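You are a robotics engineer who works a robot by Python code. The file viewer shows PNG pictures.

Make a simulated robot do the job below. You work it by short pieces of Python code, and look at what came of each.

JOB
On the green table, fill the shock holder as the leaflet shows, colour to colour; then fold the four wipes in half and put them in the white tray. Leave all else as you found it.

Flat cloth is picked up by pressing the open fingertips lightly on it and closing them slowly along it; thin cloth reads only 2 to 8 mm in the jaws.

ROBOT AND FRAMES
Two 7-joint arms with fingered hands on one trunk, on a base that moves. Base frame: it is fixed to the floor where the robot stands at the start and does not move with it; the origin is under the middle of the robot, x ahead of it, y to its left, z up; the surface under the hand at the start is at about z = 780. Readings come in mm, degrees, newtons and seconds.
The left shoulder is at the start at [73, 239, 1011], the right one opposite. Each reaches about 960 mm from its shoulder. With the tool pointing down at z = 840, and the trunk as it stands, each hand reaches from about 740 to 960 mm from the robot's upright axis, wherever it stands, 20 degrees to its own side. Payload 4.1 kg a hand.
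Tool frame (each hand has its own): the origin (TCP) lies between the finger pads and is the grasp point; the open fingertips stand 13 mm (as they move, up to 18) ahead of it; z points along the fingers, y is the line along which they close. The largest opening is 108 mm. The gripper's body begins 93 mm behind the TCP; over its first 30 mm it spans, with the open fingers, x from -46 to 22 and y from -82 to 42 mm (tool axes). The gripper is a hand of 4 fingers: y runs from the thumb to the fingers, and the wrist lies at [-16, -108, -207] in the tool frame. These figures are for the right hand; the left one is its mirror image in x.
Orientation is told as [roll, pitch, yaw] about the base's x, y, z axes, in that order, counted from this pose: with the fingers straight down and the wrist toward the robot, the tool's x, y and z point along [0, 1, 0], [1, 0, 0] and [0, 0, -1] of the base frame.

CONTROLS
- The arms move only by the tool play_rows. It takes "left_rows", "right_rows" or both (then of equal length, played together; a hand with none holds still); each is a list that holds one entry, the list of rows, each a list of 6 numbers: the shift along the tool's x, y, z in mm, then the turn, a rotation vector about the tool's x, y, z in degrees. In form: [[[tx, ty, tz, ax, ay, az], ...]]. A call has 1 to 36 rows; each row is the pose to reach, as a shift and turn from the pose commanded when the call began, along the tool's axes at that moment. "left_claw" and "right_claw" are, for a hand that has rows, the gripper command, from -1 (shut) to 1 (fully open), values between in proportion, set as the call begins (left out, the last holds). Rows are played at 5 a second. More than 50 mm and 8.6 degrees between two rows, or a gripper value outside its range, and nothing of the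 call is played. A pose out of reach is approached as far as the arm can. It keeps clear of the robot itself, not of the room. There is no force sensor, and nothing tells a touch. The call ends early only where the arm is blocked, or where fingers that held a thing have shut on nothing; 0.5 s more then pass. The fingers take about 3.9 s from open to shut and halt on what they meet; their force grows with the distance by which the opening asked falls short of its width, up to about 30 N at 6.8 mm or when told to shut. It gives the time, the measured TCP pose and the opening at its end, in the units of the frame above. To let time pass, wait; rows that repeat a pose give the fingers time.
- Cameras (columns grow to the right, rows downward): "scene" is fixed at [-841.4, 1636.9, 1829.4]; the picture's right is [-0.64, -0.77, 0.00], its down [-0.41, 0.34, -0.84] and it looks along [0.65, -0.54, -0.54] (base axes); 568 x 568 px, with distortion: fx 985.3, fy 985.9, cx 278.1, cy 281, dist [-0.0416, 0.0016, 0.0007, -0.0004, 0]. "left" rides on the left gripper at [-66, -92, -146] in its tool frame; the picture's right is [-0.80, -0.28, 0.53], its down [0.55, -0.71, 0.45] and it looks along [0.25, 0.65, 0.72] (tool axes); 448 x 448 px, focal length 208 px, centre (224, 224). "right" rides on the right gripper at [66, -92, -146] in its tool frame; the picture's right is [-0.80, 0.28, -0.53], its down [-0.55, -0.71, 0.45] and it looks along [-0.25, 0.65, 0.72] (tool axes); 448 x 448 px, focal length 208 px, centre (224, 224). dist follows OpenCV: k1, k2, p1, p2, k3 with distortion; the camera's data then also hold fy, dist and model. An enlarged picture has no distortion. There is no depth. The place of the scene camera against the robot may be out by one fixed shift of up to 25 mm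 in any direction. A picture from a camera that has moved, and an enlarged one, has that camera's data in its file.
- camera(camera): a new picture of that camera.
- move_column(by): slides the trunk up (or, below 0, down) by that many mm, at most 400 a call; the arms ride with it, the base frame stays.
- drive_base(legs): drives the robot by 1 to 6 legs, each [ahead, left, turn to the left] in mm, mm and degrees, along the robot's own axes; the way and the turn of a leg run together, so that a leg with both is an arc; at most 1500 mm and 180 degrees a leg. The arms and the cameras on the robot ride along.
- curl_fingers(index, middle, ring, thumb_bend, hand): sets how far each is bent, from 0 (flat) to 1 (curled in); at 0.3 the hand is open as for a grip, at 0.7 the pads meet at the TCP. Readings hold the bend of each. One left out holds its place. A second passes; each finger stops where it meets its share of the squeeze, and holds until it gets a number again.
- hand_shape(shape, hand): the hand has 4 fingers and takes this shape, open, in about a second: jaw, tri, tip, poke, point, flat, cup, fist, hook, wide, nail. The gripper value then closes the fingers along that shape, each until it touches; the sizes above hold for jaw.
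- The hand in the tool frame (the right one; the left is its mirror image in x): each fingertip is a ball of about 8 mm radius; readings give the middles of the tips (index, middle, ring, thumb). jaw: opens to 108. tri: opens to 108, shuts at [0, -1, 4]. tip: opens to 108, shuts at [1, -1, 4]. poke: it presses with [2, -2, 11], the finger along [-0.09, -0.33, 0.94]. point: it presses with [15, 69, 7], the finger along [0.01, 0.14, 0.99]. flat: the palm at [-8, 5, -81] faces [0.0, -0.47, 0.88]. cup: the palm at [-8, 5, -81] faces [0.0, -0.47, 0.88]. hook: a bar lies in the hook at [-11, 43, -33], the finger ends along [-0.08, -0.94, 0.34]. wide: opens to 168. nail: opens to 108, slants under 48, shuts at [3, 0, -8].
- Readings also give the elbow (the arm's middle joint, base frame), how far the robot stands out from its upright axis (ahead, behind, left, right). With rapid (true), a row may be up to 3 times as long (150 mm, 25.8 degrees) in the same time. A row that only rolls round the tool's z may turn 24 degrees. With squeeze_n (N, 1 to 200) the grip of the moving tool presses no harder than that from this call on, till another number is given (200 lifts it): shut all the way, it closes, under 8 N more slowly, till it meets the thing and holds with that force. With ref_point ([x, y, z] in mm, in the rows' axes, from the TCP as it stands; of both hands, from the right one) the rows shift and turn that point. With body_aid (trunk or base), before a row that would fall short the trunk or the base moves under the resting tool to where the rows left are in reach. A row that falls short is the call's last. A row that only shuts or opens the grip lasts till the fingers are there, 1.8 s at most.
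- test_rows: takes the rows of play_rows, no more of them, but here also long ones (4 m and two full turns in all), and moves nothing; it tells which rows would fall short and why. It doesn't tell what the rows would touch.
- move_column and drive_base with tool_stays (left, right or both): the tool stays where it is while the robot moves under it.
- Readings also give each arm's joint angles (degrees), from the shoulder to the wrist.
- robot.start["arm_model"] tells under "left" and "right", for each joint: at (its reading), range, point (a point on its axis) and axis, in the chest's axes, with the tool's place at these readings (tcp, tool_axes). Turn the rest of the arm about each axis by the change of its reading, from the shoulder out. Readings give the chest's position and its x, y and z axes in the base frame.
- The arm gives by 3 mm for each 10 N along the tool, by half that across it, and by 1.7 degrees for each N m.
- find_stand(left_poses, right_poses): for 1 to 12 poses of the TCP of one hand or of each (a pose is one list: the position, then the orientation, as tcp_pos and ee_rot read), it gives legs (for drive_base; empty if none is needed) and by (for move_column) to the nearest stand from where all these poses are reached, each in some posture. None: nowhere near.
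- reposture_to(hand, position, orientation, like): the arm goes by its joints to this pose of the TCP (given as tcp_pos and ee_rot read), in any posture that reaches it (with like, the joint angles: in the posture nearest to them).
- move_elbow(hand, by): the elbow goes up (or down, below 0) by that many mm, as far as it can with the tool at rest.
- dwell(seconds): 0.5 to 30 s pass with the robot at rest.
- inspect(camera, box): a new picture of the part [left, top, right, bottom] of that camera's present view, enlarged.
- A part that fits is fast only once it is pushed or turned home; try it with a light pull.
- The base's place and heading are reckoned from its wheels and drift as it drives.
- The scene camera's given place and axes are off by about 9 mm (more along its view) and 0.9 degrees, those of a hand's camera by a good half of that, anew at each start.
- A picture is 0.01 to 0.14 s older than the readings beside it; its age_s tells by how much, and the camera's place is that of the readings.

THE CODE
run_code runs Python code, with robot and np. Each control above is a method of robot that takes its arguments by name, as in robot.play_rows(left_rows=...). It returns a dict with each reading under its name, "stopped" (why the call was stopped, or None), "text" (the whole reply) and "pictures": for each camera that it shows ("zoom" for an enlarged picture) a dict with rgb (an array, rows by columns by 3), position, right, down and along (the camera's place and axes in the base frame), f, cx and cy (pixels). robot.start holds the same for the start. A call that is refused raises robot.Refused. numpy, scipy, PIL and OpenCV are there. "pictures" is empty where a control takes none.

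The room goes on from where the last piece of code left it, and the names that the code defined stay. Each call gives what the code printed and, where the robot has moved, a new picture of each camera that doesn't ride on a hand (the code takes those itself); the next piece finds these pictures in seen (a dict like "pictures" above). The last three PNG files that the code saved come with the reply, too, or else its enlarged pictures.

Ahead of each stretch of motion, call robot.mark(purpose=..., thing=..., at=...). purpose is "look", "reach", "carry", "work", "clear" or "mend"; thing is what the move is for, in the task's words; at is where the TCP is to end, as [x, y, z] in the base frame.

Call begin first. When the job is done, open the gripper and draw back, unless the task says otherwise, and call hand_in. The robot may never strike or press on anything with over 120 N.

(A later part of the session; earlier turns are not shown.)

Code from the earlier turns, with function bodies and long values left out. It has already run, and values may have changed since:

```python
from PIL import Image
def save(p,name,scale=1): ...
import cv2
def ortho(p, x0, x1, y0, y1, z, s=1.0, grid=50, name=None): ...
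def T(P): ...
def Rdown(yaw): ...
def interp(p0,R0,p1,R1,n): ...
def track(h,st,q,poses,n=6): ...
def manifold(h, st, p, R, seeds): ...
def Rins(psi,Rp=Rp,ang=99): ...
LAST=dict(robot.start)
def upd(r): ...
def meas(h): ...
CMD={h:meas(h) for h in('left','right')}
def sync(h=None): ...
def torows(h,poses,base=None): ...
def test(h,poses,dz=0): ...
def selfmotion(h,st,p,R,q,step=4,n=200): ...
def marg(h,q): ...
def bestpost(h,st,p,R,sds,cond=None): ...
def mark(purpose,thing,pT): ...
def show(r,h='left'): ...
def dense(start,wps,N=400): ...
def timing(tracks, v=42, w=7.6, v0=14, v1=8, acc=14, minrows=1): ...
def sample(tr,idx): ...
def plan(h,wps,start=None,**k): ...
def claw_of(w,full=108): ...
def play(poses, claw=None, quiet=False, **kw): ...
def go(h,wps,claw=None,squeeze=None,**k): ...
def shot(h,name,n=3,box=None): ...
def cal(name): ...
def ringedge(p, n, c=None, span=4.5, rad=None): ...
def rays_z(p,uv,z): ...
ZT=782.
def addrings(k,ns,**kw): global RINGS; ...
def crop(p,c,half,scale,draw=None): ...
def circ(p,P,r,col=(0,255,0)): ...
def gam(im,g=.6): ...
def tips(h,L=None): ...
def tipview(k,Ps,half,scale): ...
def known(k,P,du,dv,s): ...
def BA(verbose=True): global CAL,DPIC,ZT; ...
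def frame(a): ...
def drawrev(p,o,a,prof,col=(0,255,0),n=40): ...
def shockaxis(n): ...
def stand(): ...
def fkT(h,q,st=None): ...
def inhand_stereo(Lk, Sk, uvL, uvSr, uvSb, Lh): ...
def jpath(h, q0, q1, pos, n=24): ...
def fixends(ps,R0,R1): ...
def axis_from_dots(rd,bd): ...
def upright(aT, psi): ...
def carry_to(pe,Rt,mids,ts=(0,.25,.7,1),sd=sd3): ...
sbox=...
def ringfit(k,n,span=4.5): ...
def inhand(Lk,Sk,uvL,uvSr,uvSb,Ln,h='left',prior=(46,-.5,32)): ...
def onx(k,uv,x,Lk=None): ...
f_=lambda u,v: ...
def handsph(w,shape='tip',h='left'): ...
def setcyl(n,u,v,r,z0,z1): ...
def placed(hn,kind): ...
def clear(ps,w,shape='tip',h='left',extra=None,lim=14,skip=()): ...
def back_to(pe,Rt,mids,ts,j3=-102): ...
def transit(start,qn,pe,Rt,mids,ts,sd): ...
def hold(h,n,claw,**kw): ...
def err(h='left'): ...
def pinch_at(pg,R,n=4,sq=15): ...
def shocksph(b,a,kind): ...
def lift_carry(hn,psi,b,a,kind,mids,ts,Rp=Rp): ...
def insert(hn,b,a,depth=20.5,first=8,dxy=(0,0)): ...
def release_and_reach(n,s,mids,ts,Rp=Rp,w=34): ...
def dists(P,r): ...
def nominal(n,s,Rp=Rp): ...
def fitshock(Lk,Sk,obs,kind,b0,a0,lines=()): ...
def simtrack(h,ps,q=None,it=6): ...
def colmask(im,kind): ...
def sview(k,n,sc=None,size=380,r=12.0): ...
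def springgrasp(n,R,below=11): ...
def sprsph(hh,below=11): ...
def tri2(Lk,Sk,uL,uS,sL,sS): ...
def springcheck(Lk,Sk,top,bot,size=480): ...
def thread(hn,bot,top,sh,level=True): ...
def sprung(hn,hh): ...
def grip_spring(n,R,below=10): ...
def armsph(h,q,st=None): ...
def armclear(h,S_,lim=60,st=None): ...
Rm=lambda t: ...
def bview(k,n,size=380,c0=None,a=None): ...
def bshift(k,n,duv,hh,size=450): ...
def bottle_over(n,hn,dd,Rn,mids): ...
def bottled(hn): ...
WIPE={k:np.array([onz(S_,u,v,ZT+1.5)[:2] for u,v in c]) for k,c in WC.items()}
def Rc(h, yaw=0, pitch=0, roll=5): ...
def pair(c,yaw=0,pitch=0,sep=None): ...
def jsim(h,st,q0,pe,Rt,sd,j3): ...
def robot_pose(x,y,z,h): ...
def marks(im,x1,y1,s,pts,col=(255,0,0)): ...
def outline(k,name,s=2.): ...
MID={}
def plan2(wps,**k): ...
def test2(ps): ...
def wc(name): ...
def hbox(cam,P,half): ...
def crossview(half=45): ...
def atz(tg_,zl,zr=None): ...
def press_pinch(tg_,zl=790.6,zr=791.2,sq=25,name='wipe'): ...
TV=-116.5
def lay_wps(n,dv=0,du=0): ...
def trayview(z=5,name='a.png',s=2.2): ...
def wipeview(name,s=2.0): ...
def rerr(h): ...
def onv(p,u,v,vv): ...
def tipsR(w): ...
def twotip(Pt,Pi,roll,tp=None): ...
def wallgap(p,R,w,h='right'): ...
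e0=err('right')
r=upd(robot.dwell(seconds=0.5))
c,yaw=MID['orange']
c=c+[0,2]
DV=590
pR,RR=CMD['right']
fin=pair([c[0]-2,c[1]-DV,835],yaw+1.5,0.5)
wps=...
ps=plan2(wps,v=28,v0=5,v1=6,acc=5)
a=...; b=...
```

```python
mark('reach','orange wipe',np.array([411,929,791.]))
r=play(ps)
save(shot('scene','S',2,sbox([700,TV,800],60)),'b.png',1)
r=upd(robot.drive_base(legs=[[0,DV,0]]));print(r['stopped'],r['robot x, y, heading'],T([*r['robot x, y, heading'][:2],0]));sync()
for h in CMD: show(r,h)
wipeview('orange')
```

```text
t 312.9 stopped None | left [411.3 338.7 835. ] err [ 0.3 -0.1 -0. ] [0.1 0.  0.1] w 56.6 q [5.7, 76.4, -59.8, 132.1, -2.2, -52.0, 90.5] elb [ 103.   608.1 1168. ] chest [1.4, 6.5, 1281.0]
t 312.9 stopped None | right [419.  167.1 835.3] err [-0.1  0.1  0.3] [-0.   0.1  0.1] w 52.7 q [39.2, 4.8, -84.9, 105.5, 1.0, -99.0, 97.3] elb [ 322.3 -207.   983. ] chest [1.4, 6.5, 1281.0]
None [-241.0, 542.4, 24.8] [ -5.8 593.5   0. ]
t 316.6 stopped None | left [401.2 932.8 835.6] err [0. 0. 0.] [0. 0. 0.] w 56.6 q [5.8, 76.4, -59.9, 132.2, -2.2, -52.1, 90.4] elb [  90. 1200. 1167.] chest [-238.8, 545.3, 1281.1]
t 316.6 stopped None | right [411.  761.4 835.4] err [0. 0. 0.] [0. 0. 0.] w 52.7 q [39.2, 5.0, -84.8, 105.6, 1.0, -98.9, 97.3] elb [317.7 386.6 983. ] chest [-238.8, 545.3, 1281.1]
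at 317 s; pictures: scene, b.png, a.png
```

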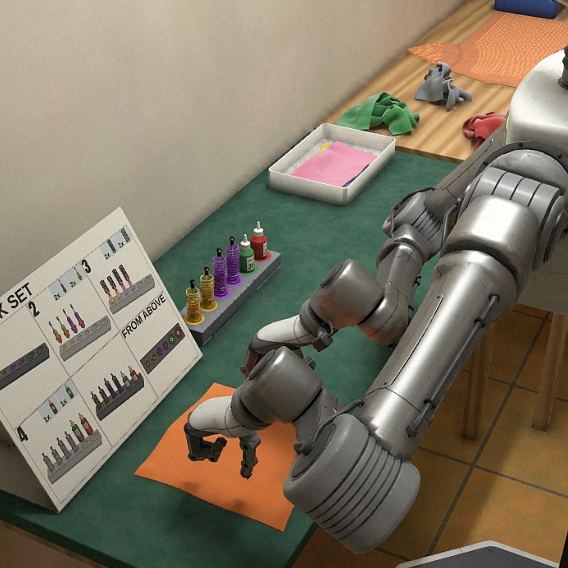

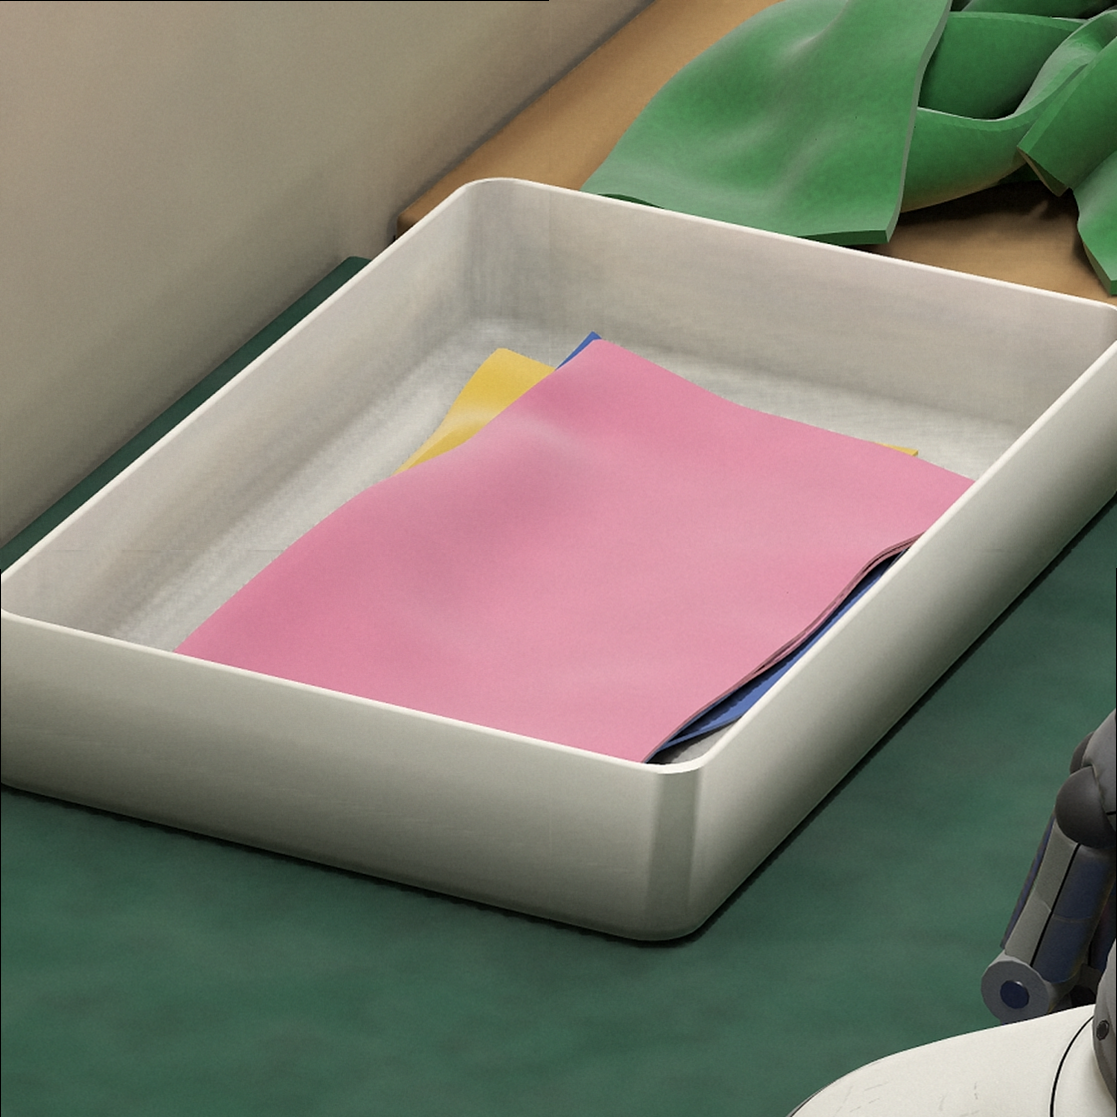

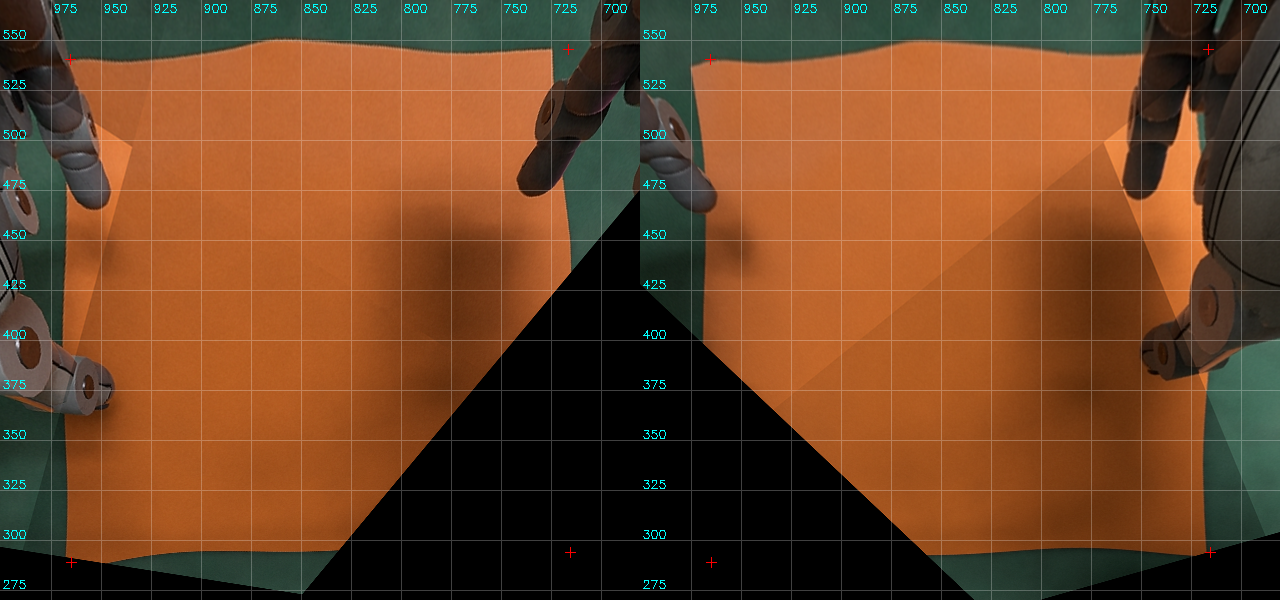

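```python
c=np.array([412.2,842.5]);yaw=1.9
tg={'left':pair([*c,803],yaw,0.1)['left'],'right':pair([*c,803],yaw,0.4)['right']}
r=play(plan2([tg],v=11,v0=5,v1=4,acc=4),claw={'right':claw_of(60)})
for h in CMD: print(h,tips(h)[[0,3]].round(1),LAST[h+'_fingertips'][0],LAST[h+'_fingertips'][3])
```

```text
t 318.1 stopped None | left [409.  929.3 802.5] err [-0.3  0.8 -0.5] [0.1 0.2 0.1] w 56.6 q [5.8, 72.0, -60.7, 126.6, -4.0, -49.5, 88.5] elb [  91.4 1190.6 1140. ] chest [-239.3, 546.4, 1281.0]
t 318.1 stopped None | right [414.6 757.9 803.1] err [-0.5  1.3  0.1] [-0.2  0.1  0. ] w 58.6 q [37.2, 5.1, -86.1, 101.2, -1.1, -95.3, 98.8] elb [307.2 382.5 974.1] chest [-239.3, 546.4, 1281.0]
left [[445.9 930.1 798.7]
 [370.9 931.6 799.7]] [-0.2, 36.9, 3.6] [3.9, -38.0, 2.7]
right [[451.3 759.2 799.3]
 [376.2 753.  800.2]] [-0.2, 36.8, 3.5] [-3.9, -38.5, 2.9]
at 318 s; pictures: scene
```

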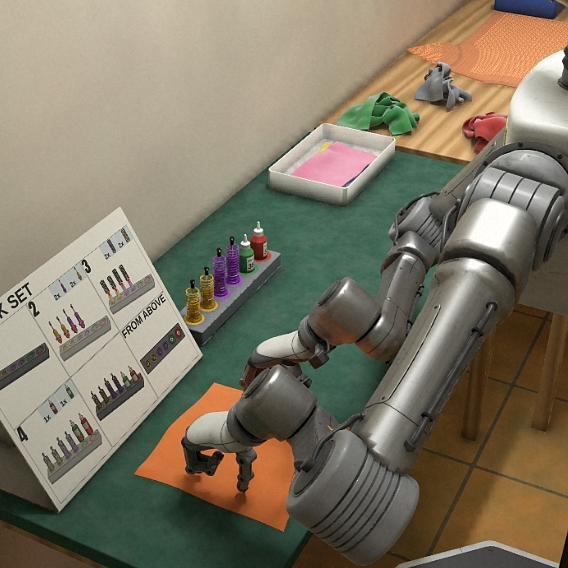

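```python
tg={'left':pair([*c,803],yaw,-0.1)['left'],'right':pair([*c,803],yaw,0.4)['right']}
press_pinch(tg,zl=790.4,zr=790.8,sq=20,name='orange wipe')
for h in CMD: print(h,np.linalg.norm(tips(h)[0]-tips(h)[3]),tips(h)[[0,3]].mean(0))
crossview(70);Image.open('a.png').save('b.png');wipeview('orange')
```

```text
t 319.2 stopped None | left [409.8 928.6 793.3] err [0.1 1.  2.4] [-0.1  0.3  0.1] w 56.8 q [5.4, 70.8, -60.6, 124.7, -4.7, -48.3, 88.4] elb [  90.7 1186.6 1132. ] chest [-240.1, 545.1, 1281.7]
t 319.2 stopped None | right [415.5 756.6 793.7] err [-0.1  1.4  3. ] [-0.1 -0.2  0. ] w 61.2 q [37.2, 5.4, -87.1, 99.9, -1.4, -93.6, 99.8] elb [306.4 380.6 975. ] chest [-240.1, 545.1, 1281.7]
left [789.6 790.4]
right [790.1 790.6]
left [410.1 928.5 792.6] w 6.5 [-1.8, 4.2, 3.0] [-0.8, -8.9, 2.0] [789.8 790.6]
right [416.  756.6 792.6] w 12.7 [6.9, 4.5, 2.1] [1.6, -7.9, 1.6] [791.1 791.2]
left 13.176114753598663 [407.8 926.9 790.2]
right 13.494443300855409 [414.1 760.9 791.1]
at 324 s; pictures: scene, b.png, a.png
```

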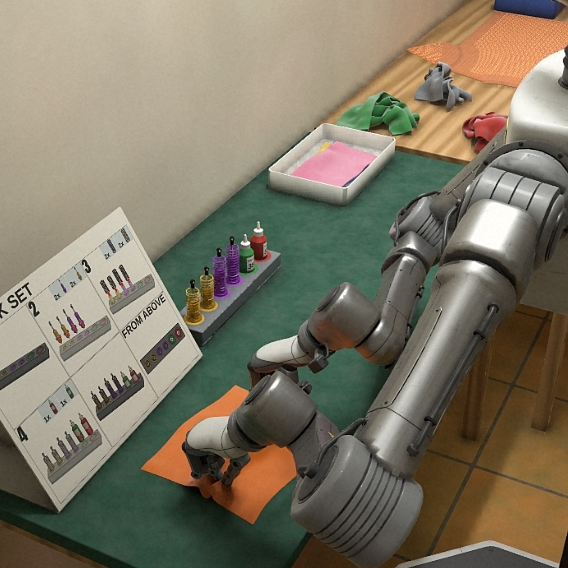

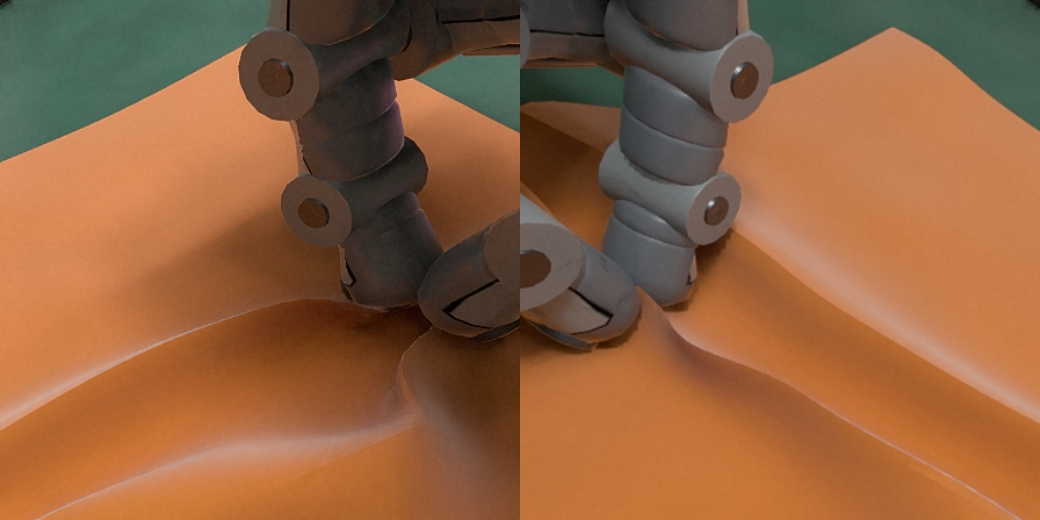

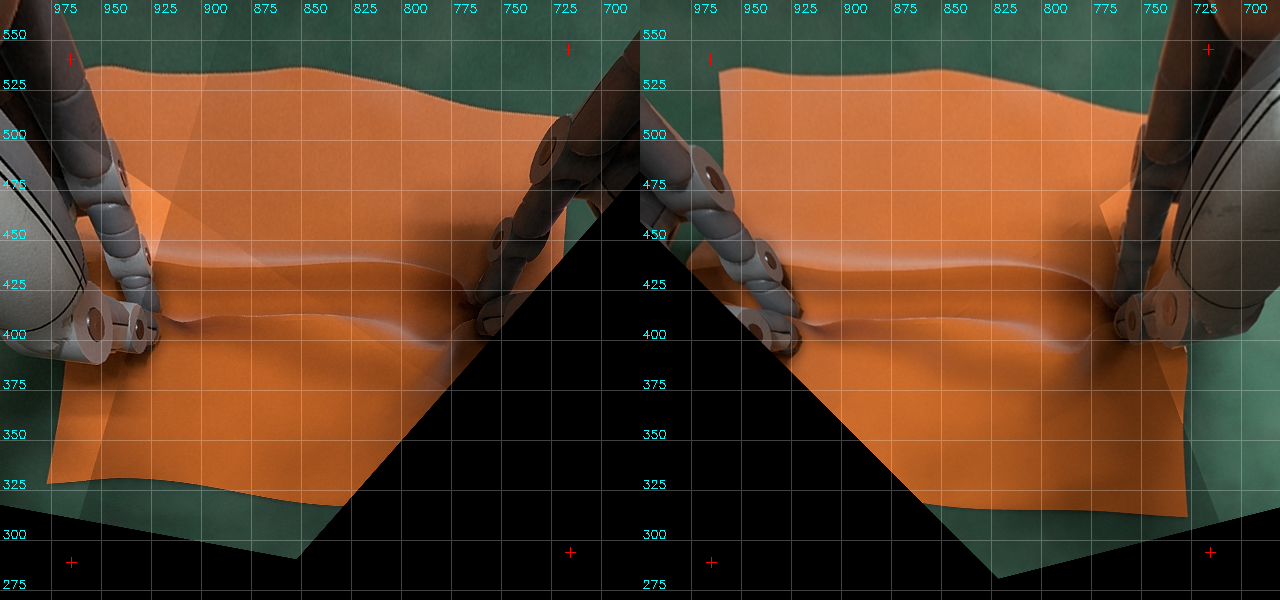

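```python
mark('mend','orange wipe',np.array([420,928,822.]))
r=play({h:[CMD[h]]*3 for h in CMD},claw=claw_of(28),quiet=True)
for h in CMD: print(h,LAST[h+'_fingertips'][0],LAST[h+'_fingertips'][3],LAST[h+'_grip_width'])
tg={'left':pair([417,842.5,824],yaw,0.4)['left'],'right':pair([417,842.5,824],yaw,0.4)['right']}
r=play(plan2([{h:(CMD[h][0]+[0,0,16],CMD[h][1]) for h in CMD},tg],v=10,v0=5,v1=5,acc=4))
crossview(70);Image.open('a.png').save('b.png');wipeview('orange')
save(shot('scene','S',1,sbox([420,900,790],48)),'c.png',2)
```

```text
left [-1.6, 12.7, 1.4] [-1.0, -11.3, 0.4] 25.7
right [0.1, 23.0, 4.0] [-2.3, -28.8, 4.4] 30.6
STOPPED time: 326.5
left_tcp_pos: [7.4, 1015.2, 811.5]
left_ee_rot: [-5.1, -0.2, 25.4]
left_grip_width: 29.2
left_shape: tip
left_bend: [0.58, 0.93, 0.95, 0.59]
left_fingertips: [[0.0, 23.0, 4.9], [10.6, -4.1, -50.9], [27.0, -6.9, -60.4], [0.8, -23.0, 2.5]]
left_joint angles: [5.4, 72.7, -59.8, 127.7, -3.7, -49.6, 88.4]
left_elbow: [-391.0, 1130.0, 1144.0]
right_tcp_pos: [81.6, 858.8, 812.0]
right_ee_rot: [4.8, 0.5, 25.4]
right_grip_width: 24.4
right_shape: tip
right_bend: [0.6, 0.93, 0.95, 0.6]
right_fingertips: [[0.7, 20.9, 3.8], [-10.3, -4.5, -50.9], [-26.3, -8.0, -59.8], [-1.7, -22.4, 3.0]]
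right_
t 326.5 stopped stopped in row 4 (right hand): the held thing left the tool; the commanded pose is now the measured one | left [410.  928.8 811.5] err [ -4.2   0.3 -12.5] [-0.1 -0.6  0.1] w 29.2 q [5.4, 72.7, -59.8, 127.7, -3.7, -49.6, 88.4] elb [  89.9 1192.3 1144. ] chest [-239.2, 546.1, 1281.3]
t 326.5 stopped stopped in row 4 (right hand): the held thing left the tool; the commanded pose is now the measured one | right [416.  755.8 812. ] err [ -3.9  -0.8 -12. ] [-0.2  0.1  0.1] w 24.4 q [37.7, 5.5, -85.6, 102.6, -0.6, -96.3, 98.4] elb [309.9 381.3 977. ] chest [-239.2, 546.1, 1281.3]
at 326 s; pictures: scene, b.png, a.png, c.png
```

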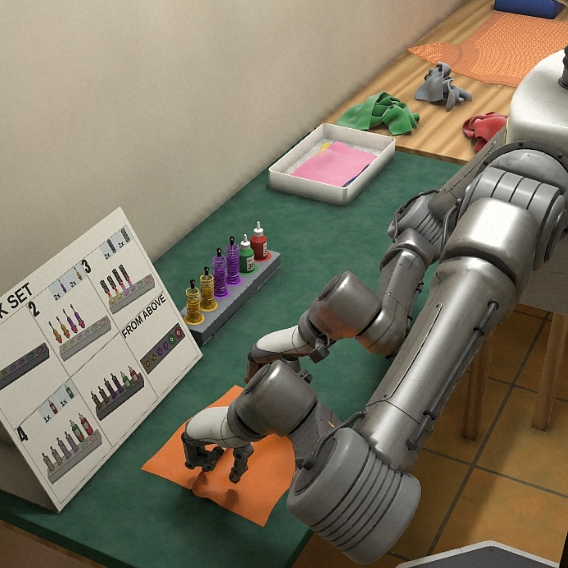

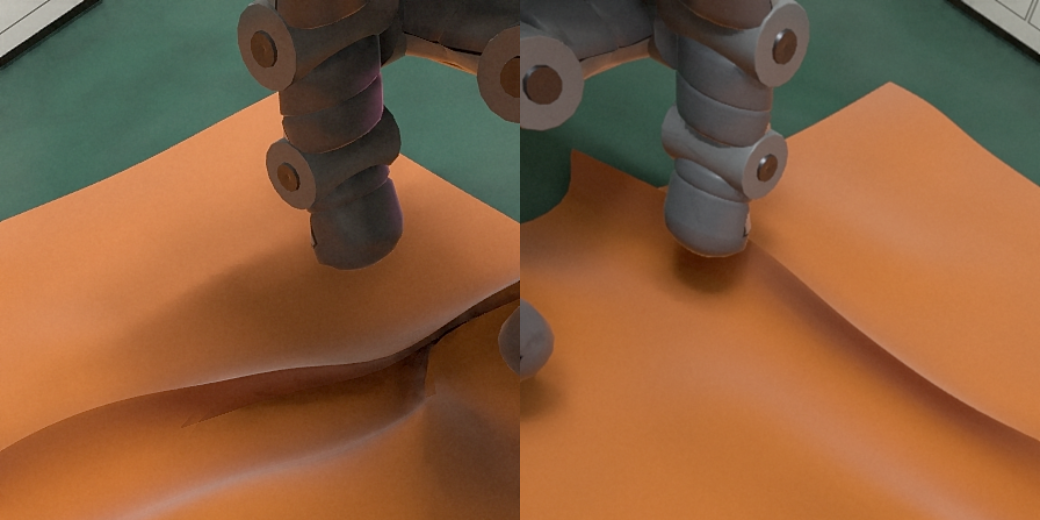

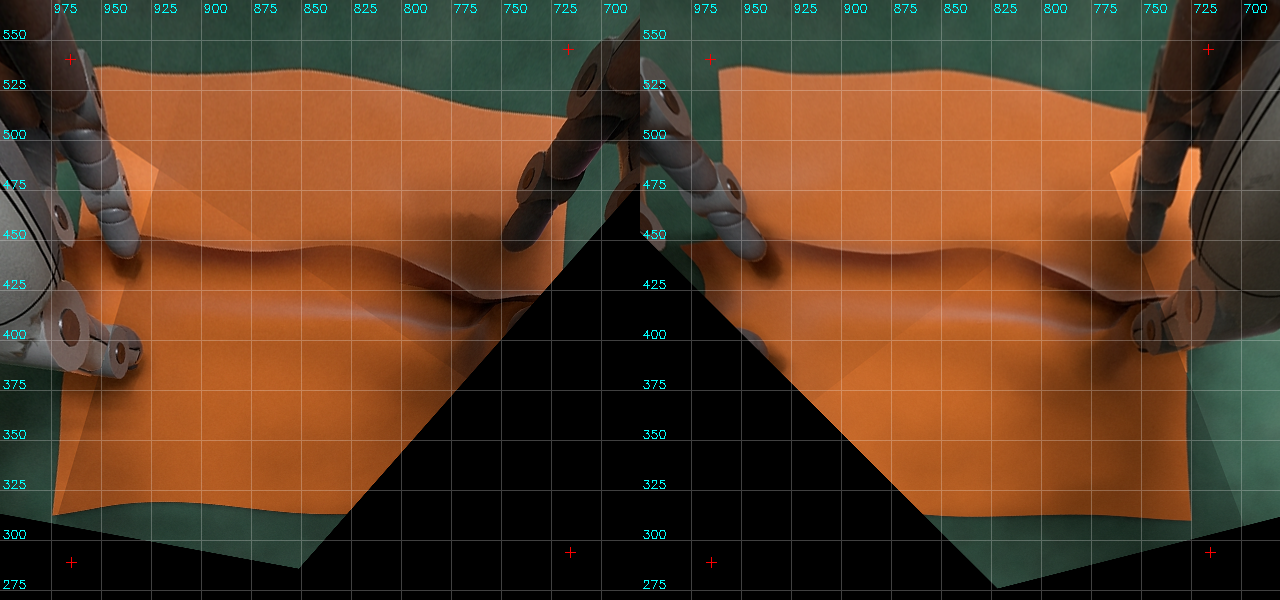

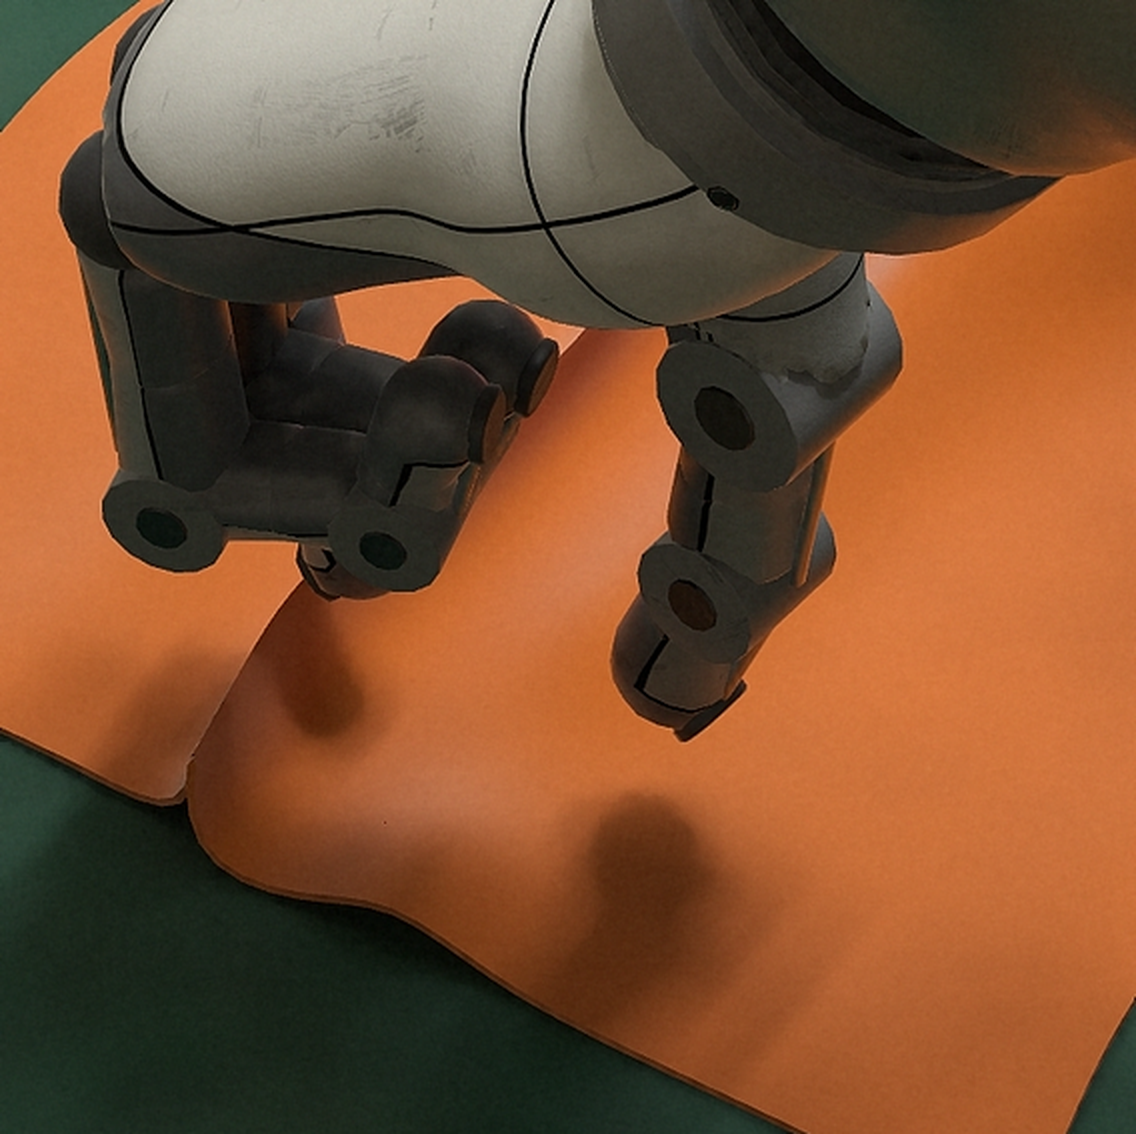

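```python
sync()
RL,RR=Rc('left',1.5,0.5),Rc('right',1.5,0.6)
mark('mend','orange wipe',np.array([430,928,791.]))
w1={'left':(np.array([420,928.5,819.]),RL),'right':(np.array([419,756.5,818.]),RR)}
w2={'left':(np.array([431,928.5,812.]),RL),'right':(np.array([423,756.5,812.]),RR)}
w3={'left':(np.array([431,928.5,791.3]),RL),'right':(np.array([423,756.5,791.3]),RR)}
r=play(plan2([w1,w2,w3],v=8,v0=4,v1=2.5,acc=3),claw=claw_of(49))
if r['stopped']: sync()
for h in CMD: print(h,tips(h)[[0,3]].round(1))
crossview(70)
```

```text
t 328.4 stopped None | left [431.4 928.7 793.8] err [0.4 0.2 2.5] [ 0.  -0.3 -0.1] w 46.8 q [8.1, 69.6, -60.3, 122.9, -1.1, -48.0, 85.7] elb [ 104.7 1183.8 1128. ] chest [-240.1, 545.4, 1281.6]
t 328.4 stopped None | right [423.2 756.7 794.1] err [0.2 0.2 2.8] [-0.2 -0.4 -0.1] w 49.9 q [36.9, 5.2, -85.8, 99.0, -1.6, -93.3, 98.8] elb [305.8 381.9 974. ] chest [-240.1, 545.4, 1281.6]
left [[463.2 929.  790.3]
 [399.5 930.3 790.2]]
right [[455.6 757.9 790. ]
 [389.7 751.9 790.8]]
at 328 s; pictures: scene, a.png
```

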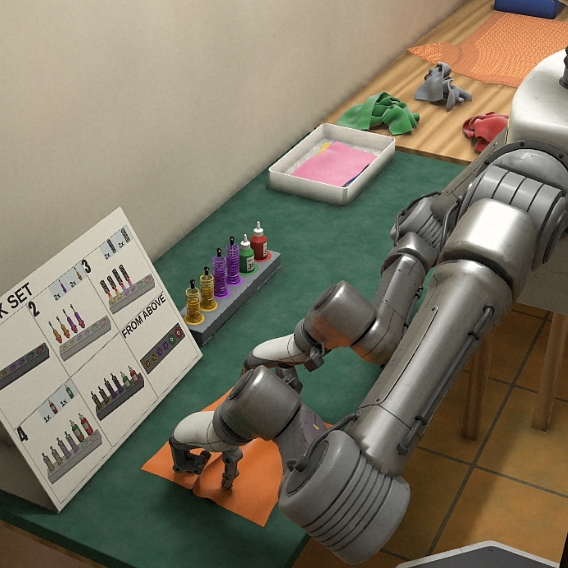

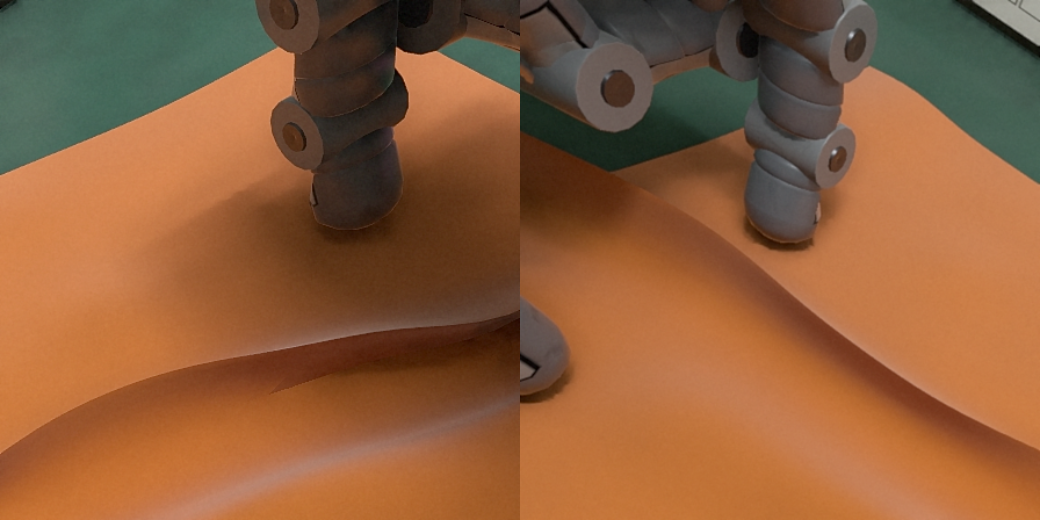

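```python
r=play({h:[CMD[h]]*8 for h in CMD},claw={'left':claw_of(83),'right':claw_of(91)})
if r['stopped']: sync()
for h in CMD: print(h,tips(h)[[0,3]].round(1),LAST[h+'_fingertips'][0],LAST[h+'_fingertips'][3])
crossview(80);Image.open('a.png').save('b.png');wipeview('orange')
```

```text
t 331.1 stopped None | left [432.4 927.9 793.8] err [ 1.4 -0.6  2.5] [ 0.  -0.3 -0.1] w 40.6 q [8.1, 69.6, -60.3, 123.0, -1.1, -48.2, 85.7] elb [ 104.7 1183.8 1127. ] chest [-239.1, 545.8, 1281.4]
t 331.1 stopped None | right [423.9 756.6 792.7] err [0.9 0.1 1.4] [-0.2 -0.3 -0.1] w 89.5 q [36.9, 5.2, -85.8, 98.8, -1.6, -93.2, 98.8] elb [304.9 382.3 973. ] chest [-239.1, 545.8, 1281.4]
left [[461.8 927.6 790.1]
 [405.1 929.3 790.8]] [-0.7, 29.4, 3.7] [2.3, -27.2, 2.9]
right [[476.9 757.3 789.3]
 [370.9 749.6 789.6]] [-0.8, 53.0, 3.1] [-5.9, -53.2, 2.9]
at 331 s; pictures: scene, b.png, a.png
```

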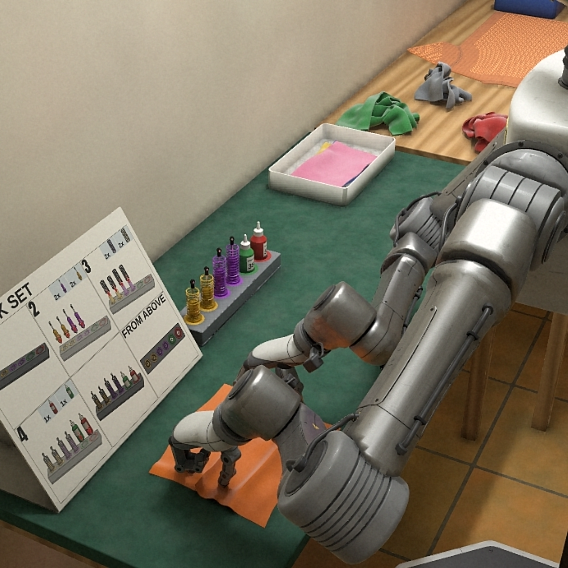

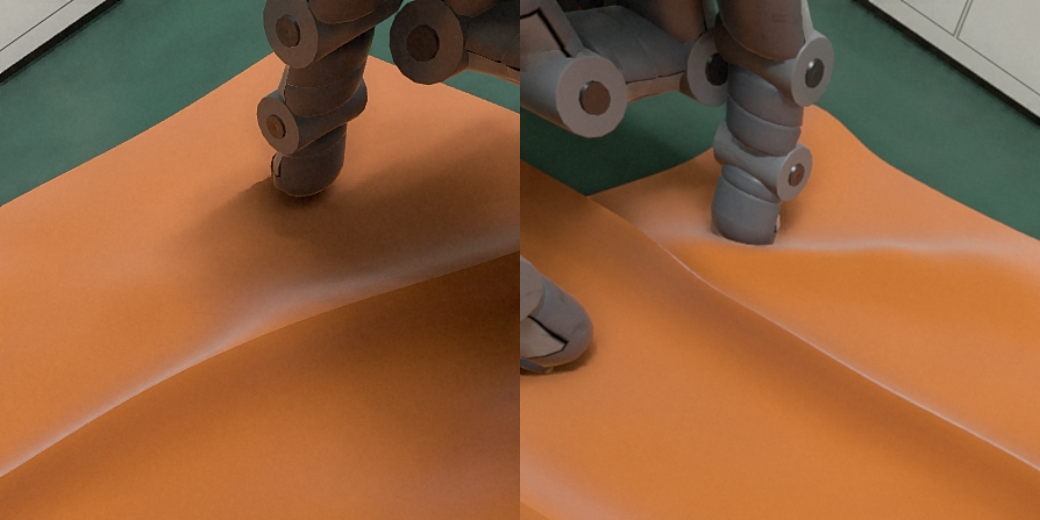

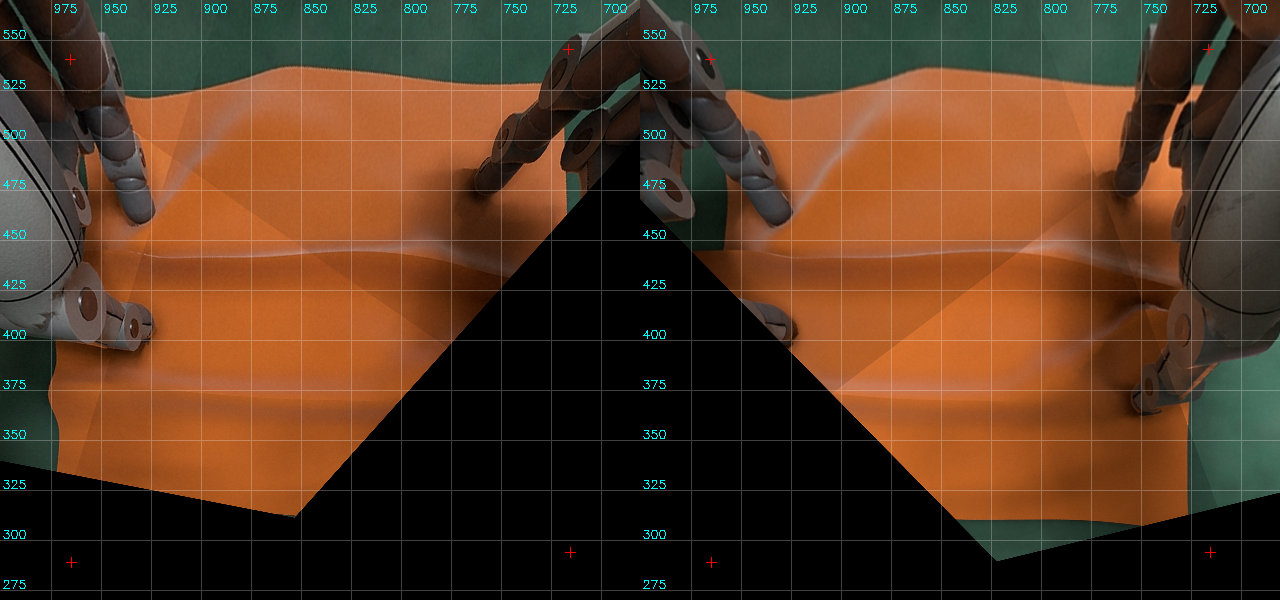

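```python
def on_index(h,Pi,pitch,yaw=1.5):
    R=Rc(h,yaw,pitch);return (np.array(Pi,float)-R@np.array(LAST[h+'_fingertips'][0]),R)
I0={h:tips(h)[0] for h in CMD}
w1={h:on_index(h,[*I0[h][:2],788.2],7) for h in CMD}
w2={'left':on_index('left',[I0['left'][0]+22,I0['left'][1],788.2],7),'right':on_index('right',[I0['right'][0]+16,I0['right'][1],788.2],7)}
r=play(plan2([w1,w2],v=6,w=3,v0=4,v1=3,acc=2))
if r['stopped']: sync()
for h in CMD: print(h,tips(h)[[0,3]].round(1),LAST[h+'_fingertips'][0],LAST[h+'_fingertips'][3])
wipeview('orange')
```

```text
t 333.0 stopped None | left [454.5 927.5 797.5] err [-0.5 -0.4  2.1] [ 0.1 -0.5 -0.1] w 89.8 q [17.1, 69.8, -63.5, 122.0, 13.9, -50.7, 80.0] elb [ 145.2 1181.5 1139. ] chest [-240.1, 545.4, 1281.7]
t 333.0 stopped None | right [439.7 756.8 799.3] err [-1.   0.3  1.5] [-0.1 -0.3 -0.2] w 91.2 q [38.7, 5.2, -80.6, 98.2, 7.1, -92.4, 95.2] elb [316.9 384.8 983. ] chest [-240.1, 545.4, 1281.7]
left [[515.  929.1 787.8]
 [405.  932.1 799. ]] [0.4, 61.2, 2.8] [6.2, -49.2, 3.6]
right [[491.5 758.3 787.9]
 [386.6 750.  802.1]] [-0.1, 52.8, 5.3] [-5.9, -53.2, 2.9]
at 333 s; pictures: scene, a.png
```

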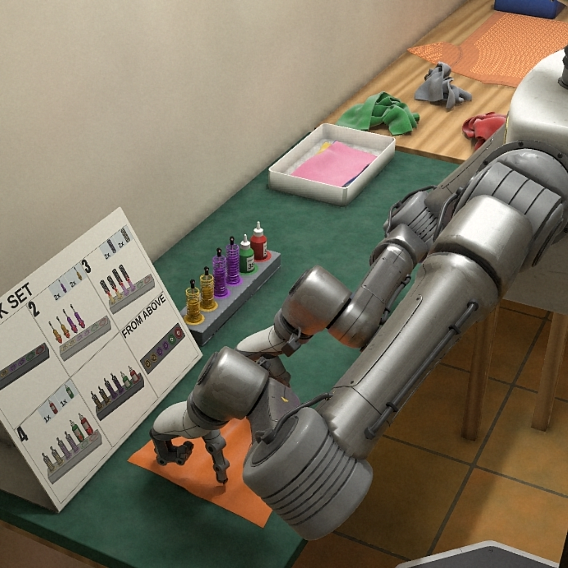

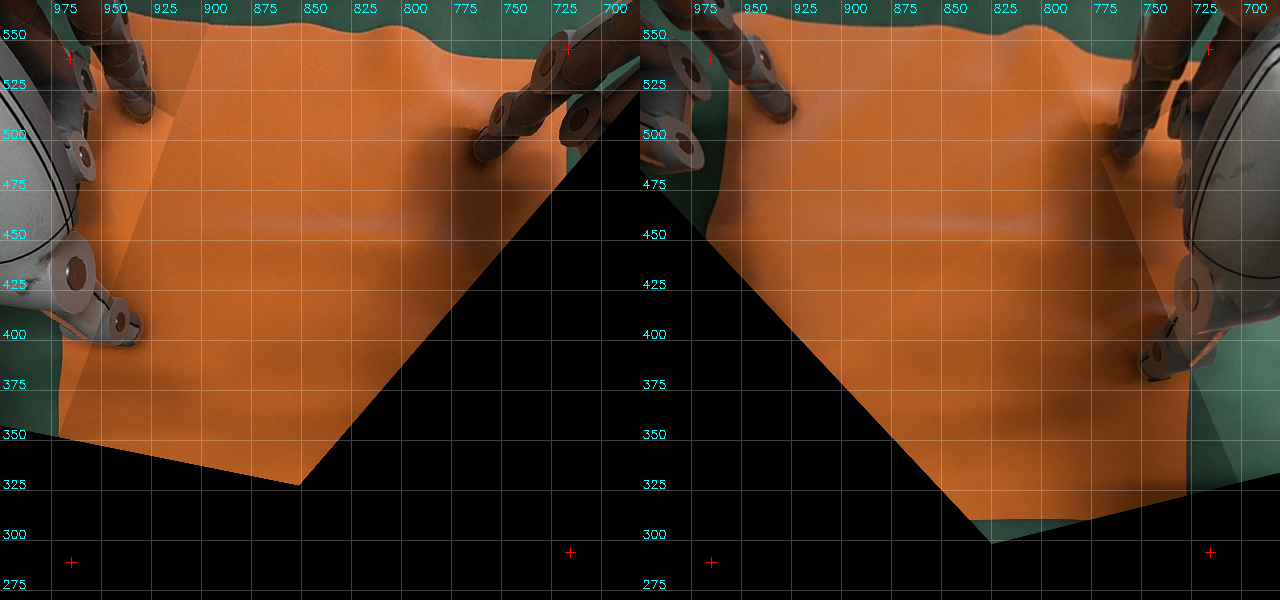

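```python
pR,RR=CMD['right'];pL,RL=CMD['left']
w1={'left':(pL+[0,0,4],RL),'right':(pR+[18,0,0],RR)}
w2={'left':(pL+[-2,0,16],RL),'right':(pR+[18,0,14],RR)}
r=play(plan2([w1],v=7,v0=4,v1=4,acc=3)|{} ,quiet=True)
if r['stopped']: sync()
r=play(plan2([w2],v=8,v0=6,v1=6,acc=4),quiet=True)
if r['stopped']: sync()
tg=pair([434,842.5,812],-1,0.4)
r=play(plan2([tg],v=4,w=1.5,v0=4,v1=3,acc=3,minrows=8),claw=claw_of(44))
if r['stopped']: sync()
for h in CMD: print(h,tips(h)[[0,3]].round(1),LAST[h+'_fingertips'][0],LAST[h+'_fingertips'][3])
WIPE['orange']=WIPE['orange']+[14,0];wipeview('orange')
p=shot('scene','S',2,sbox([430,880,790],130))
Image.fromarray(ortho(cal('S'),280,600,690,1010,ZT+1.5,2,25)).save('b.png')
```

```text
t 337.7 stopped None | left [435.9 928.5 812.3] err [ 0.4 -0.   0.3] [-0.   0.  -0.1] w 44.2 q [10.3, 72.5, -60.9, 125.4, 1.9, -47.2, 83.9] elb [ 112.  1190.4 1146. ] chest [-239.1, 546.5, 1280.5]
t 337.7 stopped None | right [432.6 756.7 812.4] err [0.1 0.2 0.4] [ 0.1  0.1 -0.1] w 43.6 q [38.0, 4.7, -83.6, 100.4, -0.2, -96.5, 99.2] elb [311.4 387.2 977. ] chest [-239.1, 546.5, 1280.5]
left [[465.1 927.3 808.6]
 [405.4 930.9 808.9]] [-0.3, 29.3, 3.5] [2.2, -30.5, 3.4]
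right [[462.8 756.5 808. ]
 [402.1 754.6 809.2]] [0.0, 30.2, 4.2] [-3.0, -30.4, 3.2]
at 338 s; pictures: scene, a.png, b.png
```

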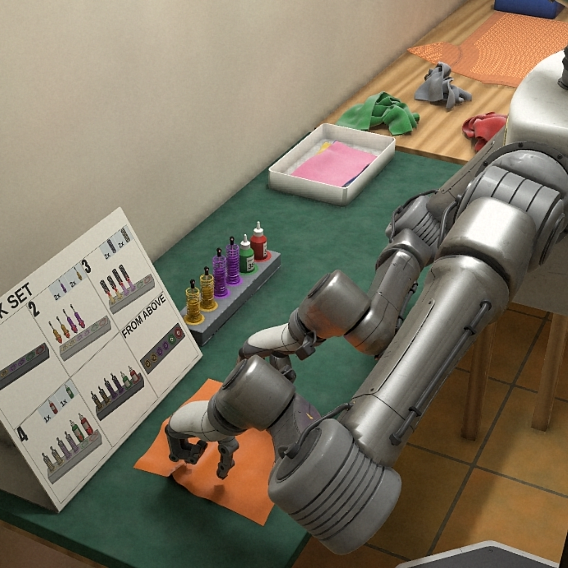

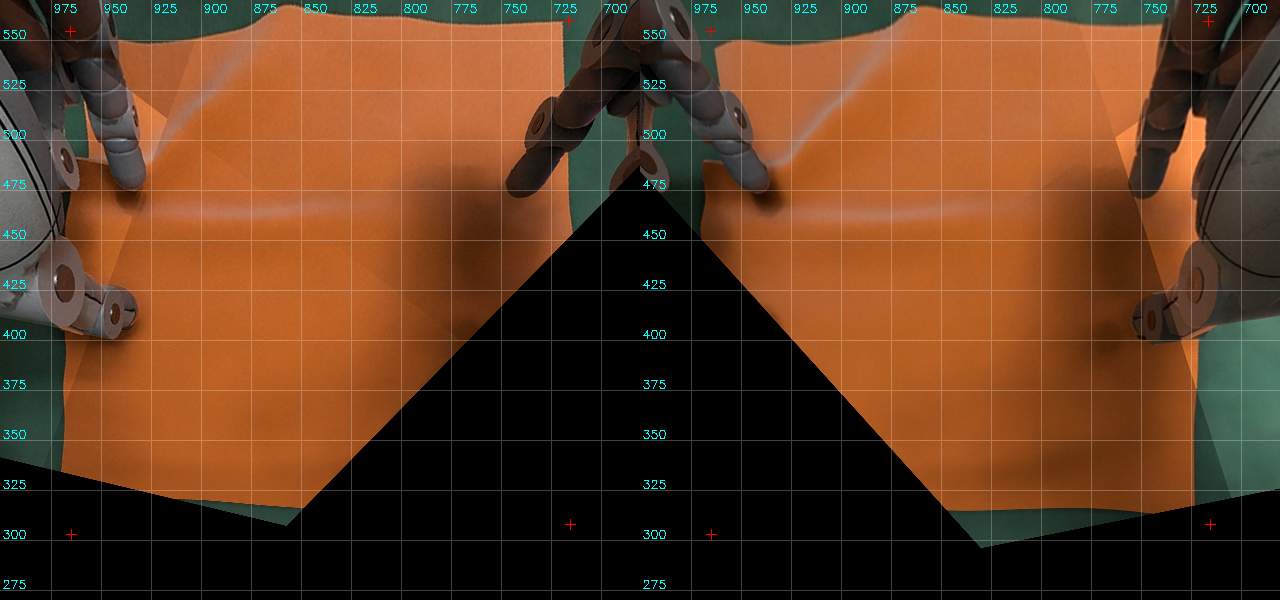

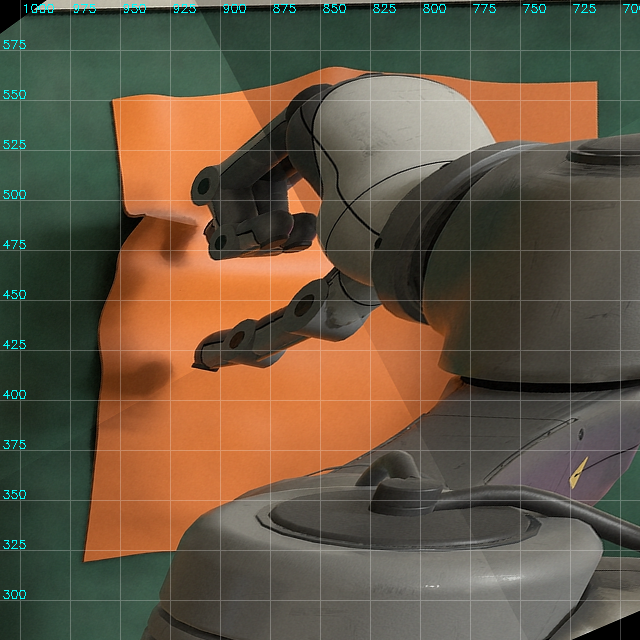

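```python
tg={'left':(np.array([440.,928,803]),Rc('left',-1,0.5)),'right':(np.array([434.5,756.5,803]),Rc('right',-1,0.5))}
mark('reach','orange wipe',np.array([440,928,790.]))
t1={h:(p-err(h)+[0,0,1],R) for h,(p,R) in tg.items()}
t2={h:(p-err(h),R) for h,(p,R) in atz(tg,790.0,790.3).items()}
r=play(plan2([t1,t2],v=6,v0=4,v1=2.5,acc=3))
for h in t2: print(h,tips(h)[[0,3]].round(1))
wipeview('orange');Image.open('a.png').save('c.png')
mark('work','orange wipe',t2['left'][0])
r=play({h:[CMD[h]]*6 for h in CMD},claw=-1,squeeze_n=20,quiet=True)
if r['stopped']: sync()
for h in CMD: print(h,LAST[h+'_grip_width'],LAST[h+'_fingertips'][0],LAST[h+'_fingertips'][3],np.linalg.norm(tips(h)[0]-tips(h)[3]),tips(h)[[0,3]].mean(0))
crossview(70);Image.open('a.png').save('b.png');wipeview('orange')
```

```text
t 339.2 stopped None | left [440.4 927.8 793.5] err [ 0.8 -0.2  3.8] [-0.  -0.5 -0.1] w 44.5 q [9.7, 69.8, -60.9, 121.6, 0.5, -45.5, 83.4] elb [ 111.4 1184.1 1130. ] chest [-240.2, 544.8, 1281.5]
t 339.2 stopped None | right [434.7 756.3 793.8] err [ 0.3 -0.   3.9] [ 0.1 -0.  -0. ] w 45.4 q [37.7, 4.8, -84.9, 97.4, -0.5, -93.4, 100.3] elb [309.7 385.7 977. ] chest [-240.2, 544.8, 1281.5]
left [[469.8 927.5 790.3]
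 [409.9 930.3 789.9]]
right [[463.4 756.3 789.5]
 [403.6 753.6 790.6]]
left 13.7 [-2.0, 9.8, 2.2] [-2.0, -5.6, 0.2] 15.529327094243335 [441.9 924.8 790.5]
right 15.8 [2.0, 10.1, 2.6] [2.1, -6.5, 0.4] 16.745447142432443 [436.  759.1 791. ]
at 342 s; pictures: scene, c.png, b.png, a.png
```

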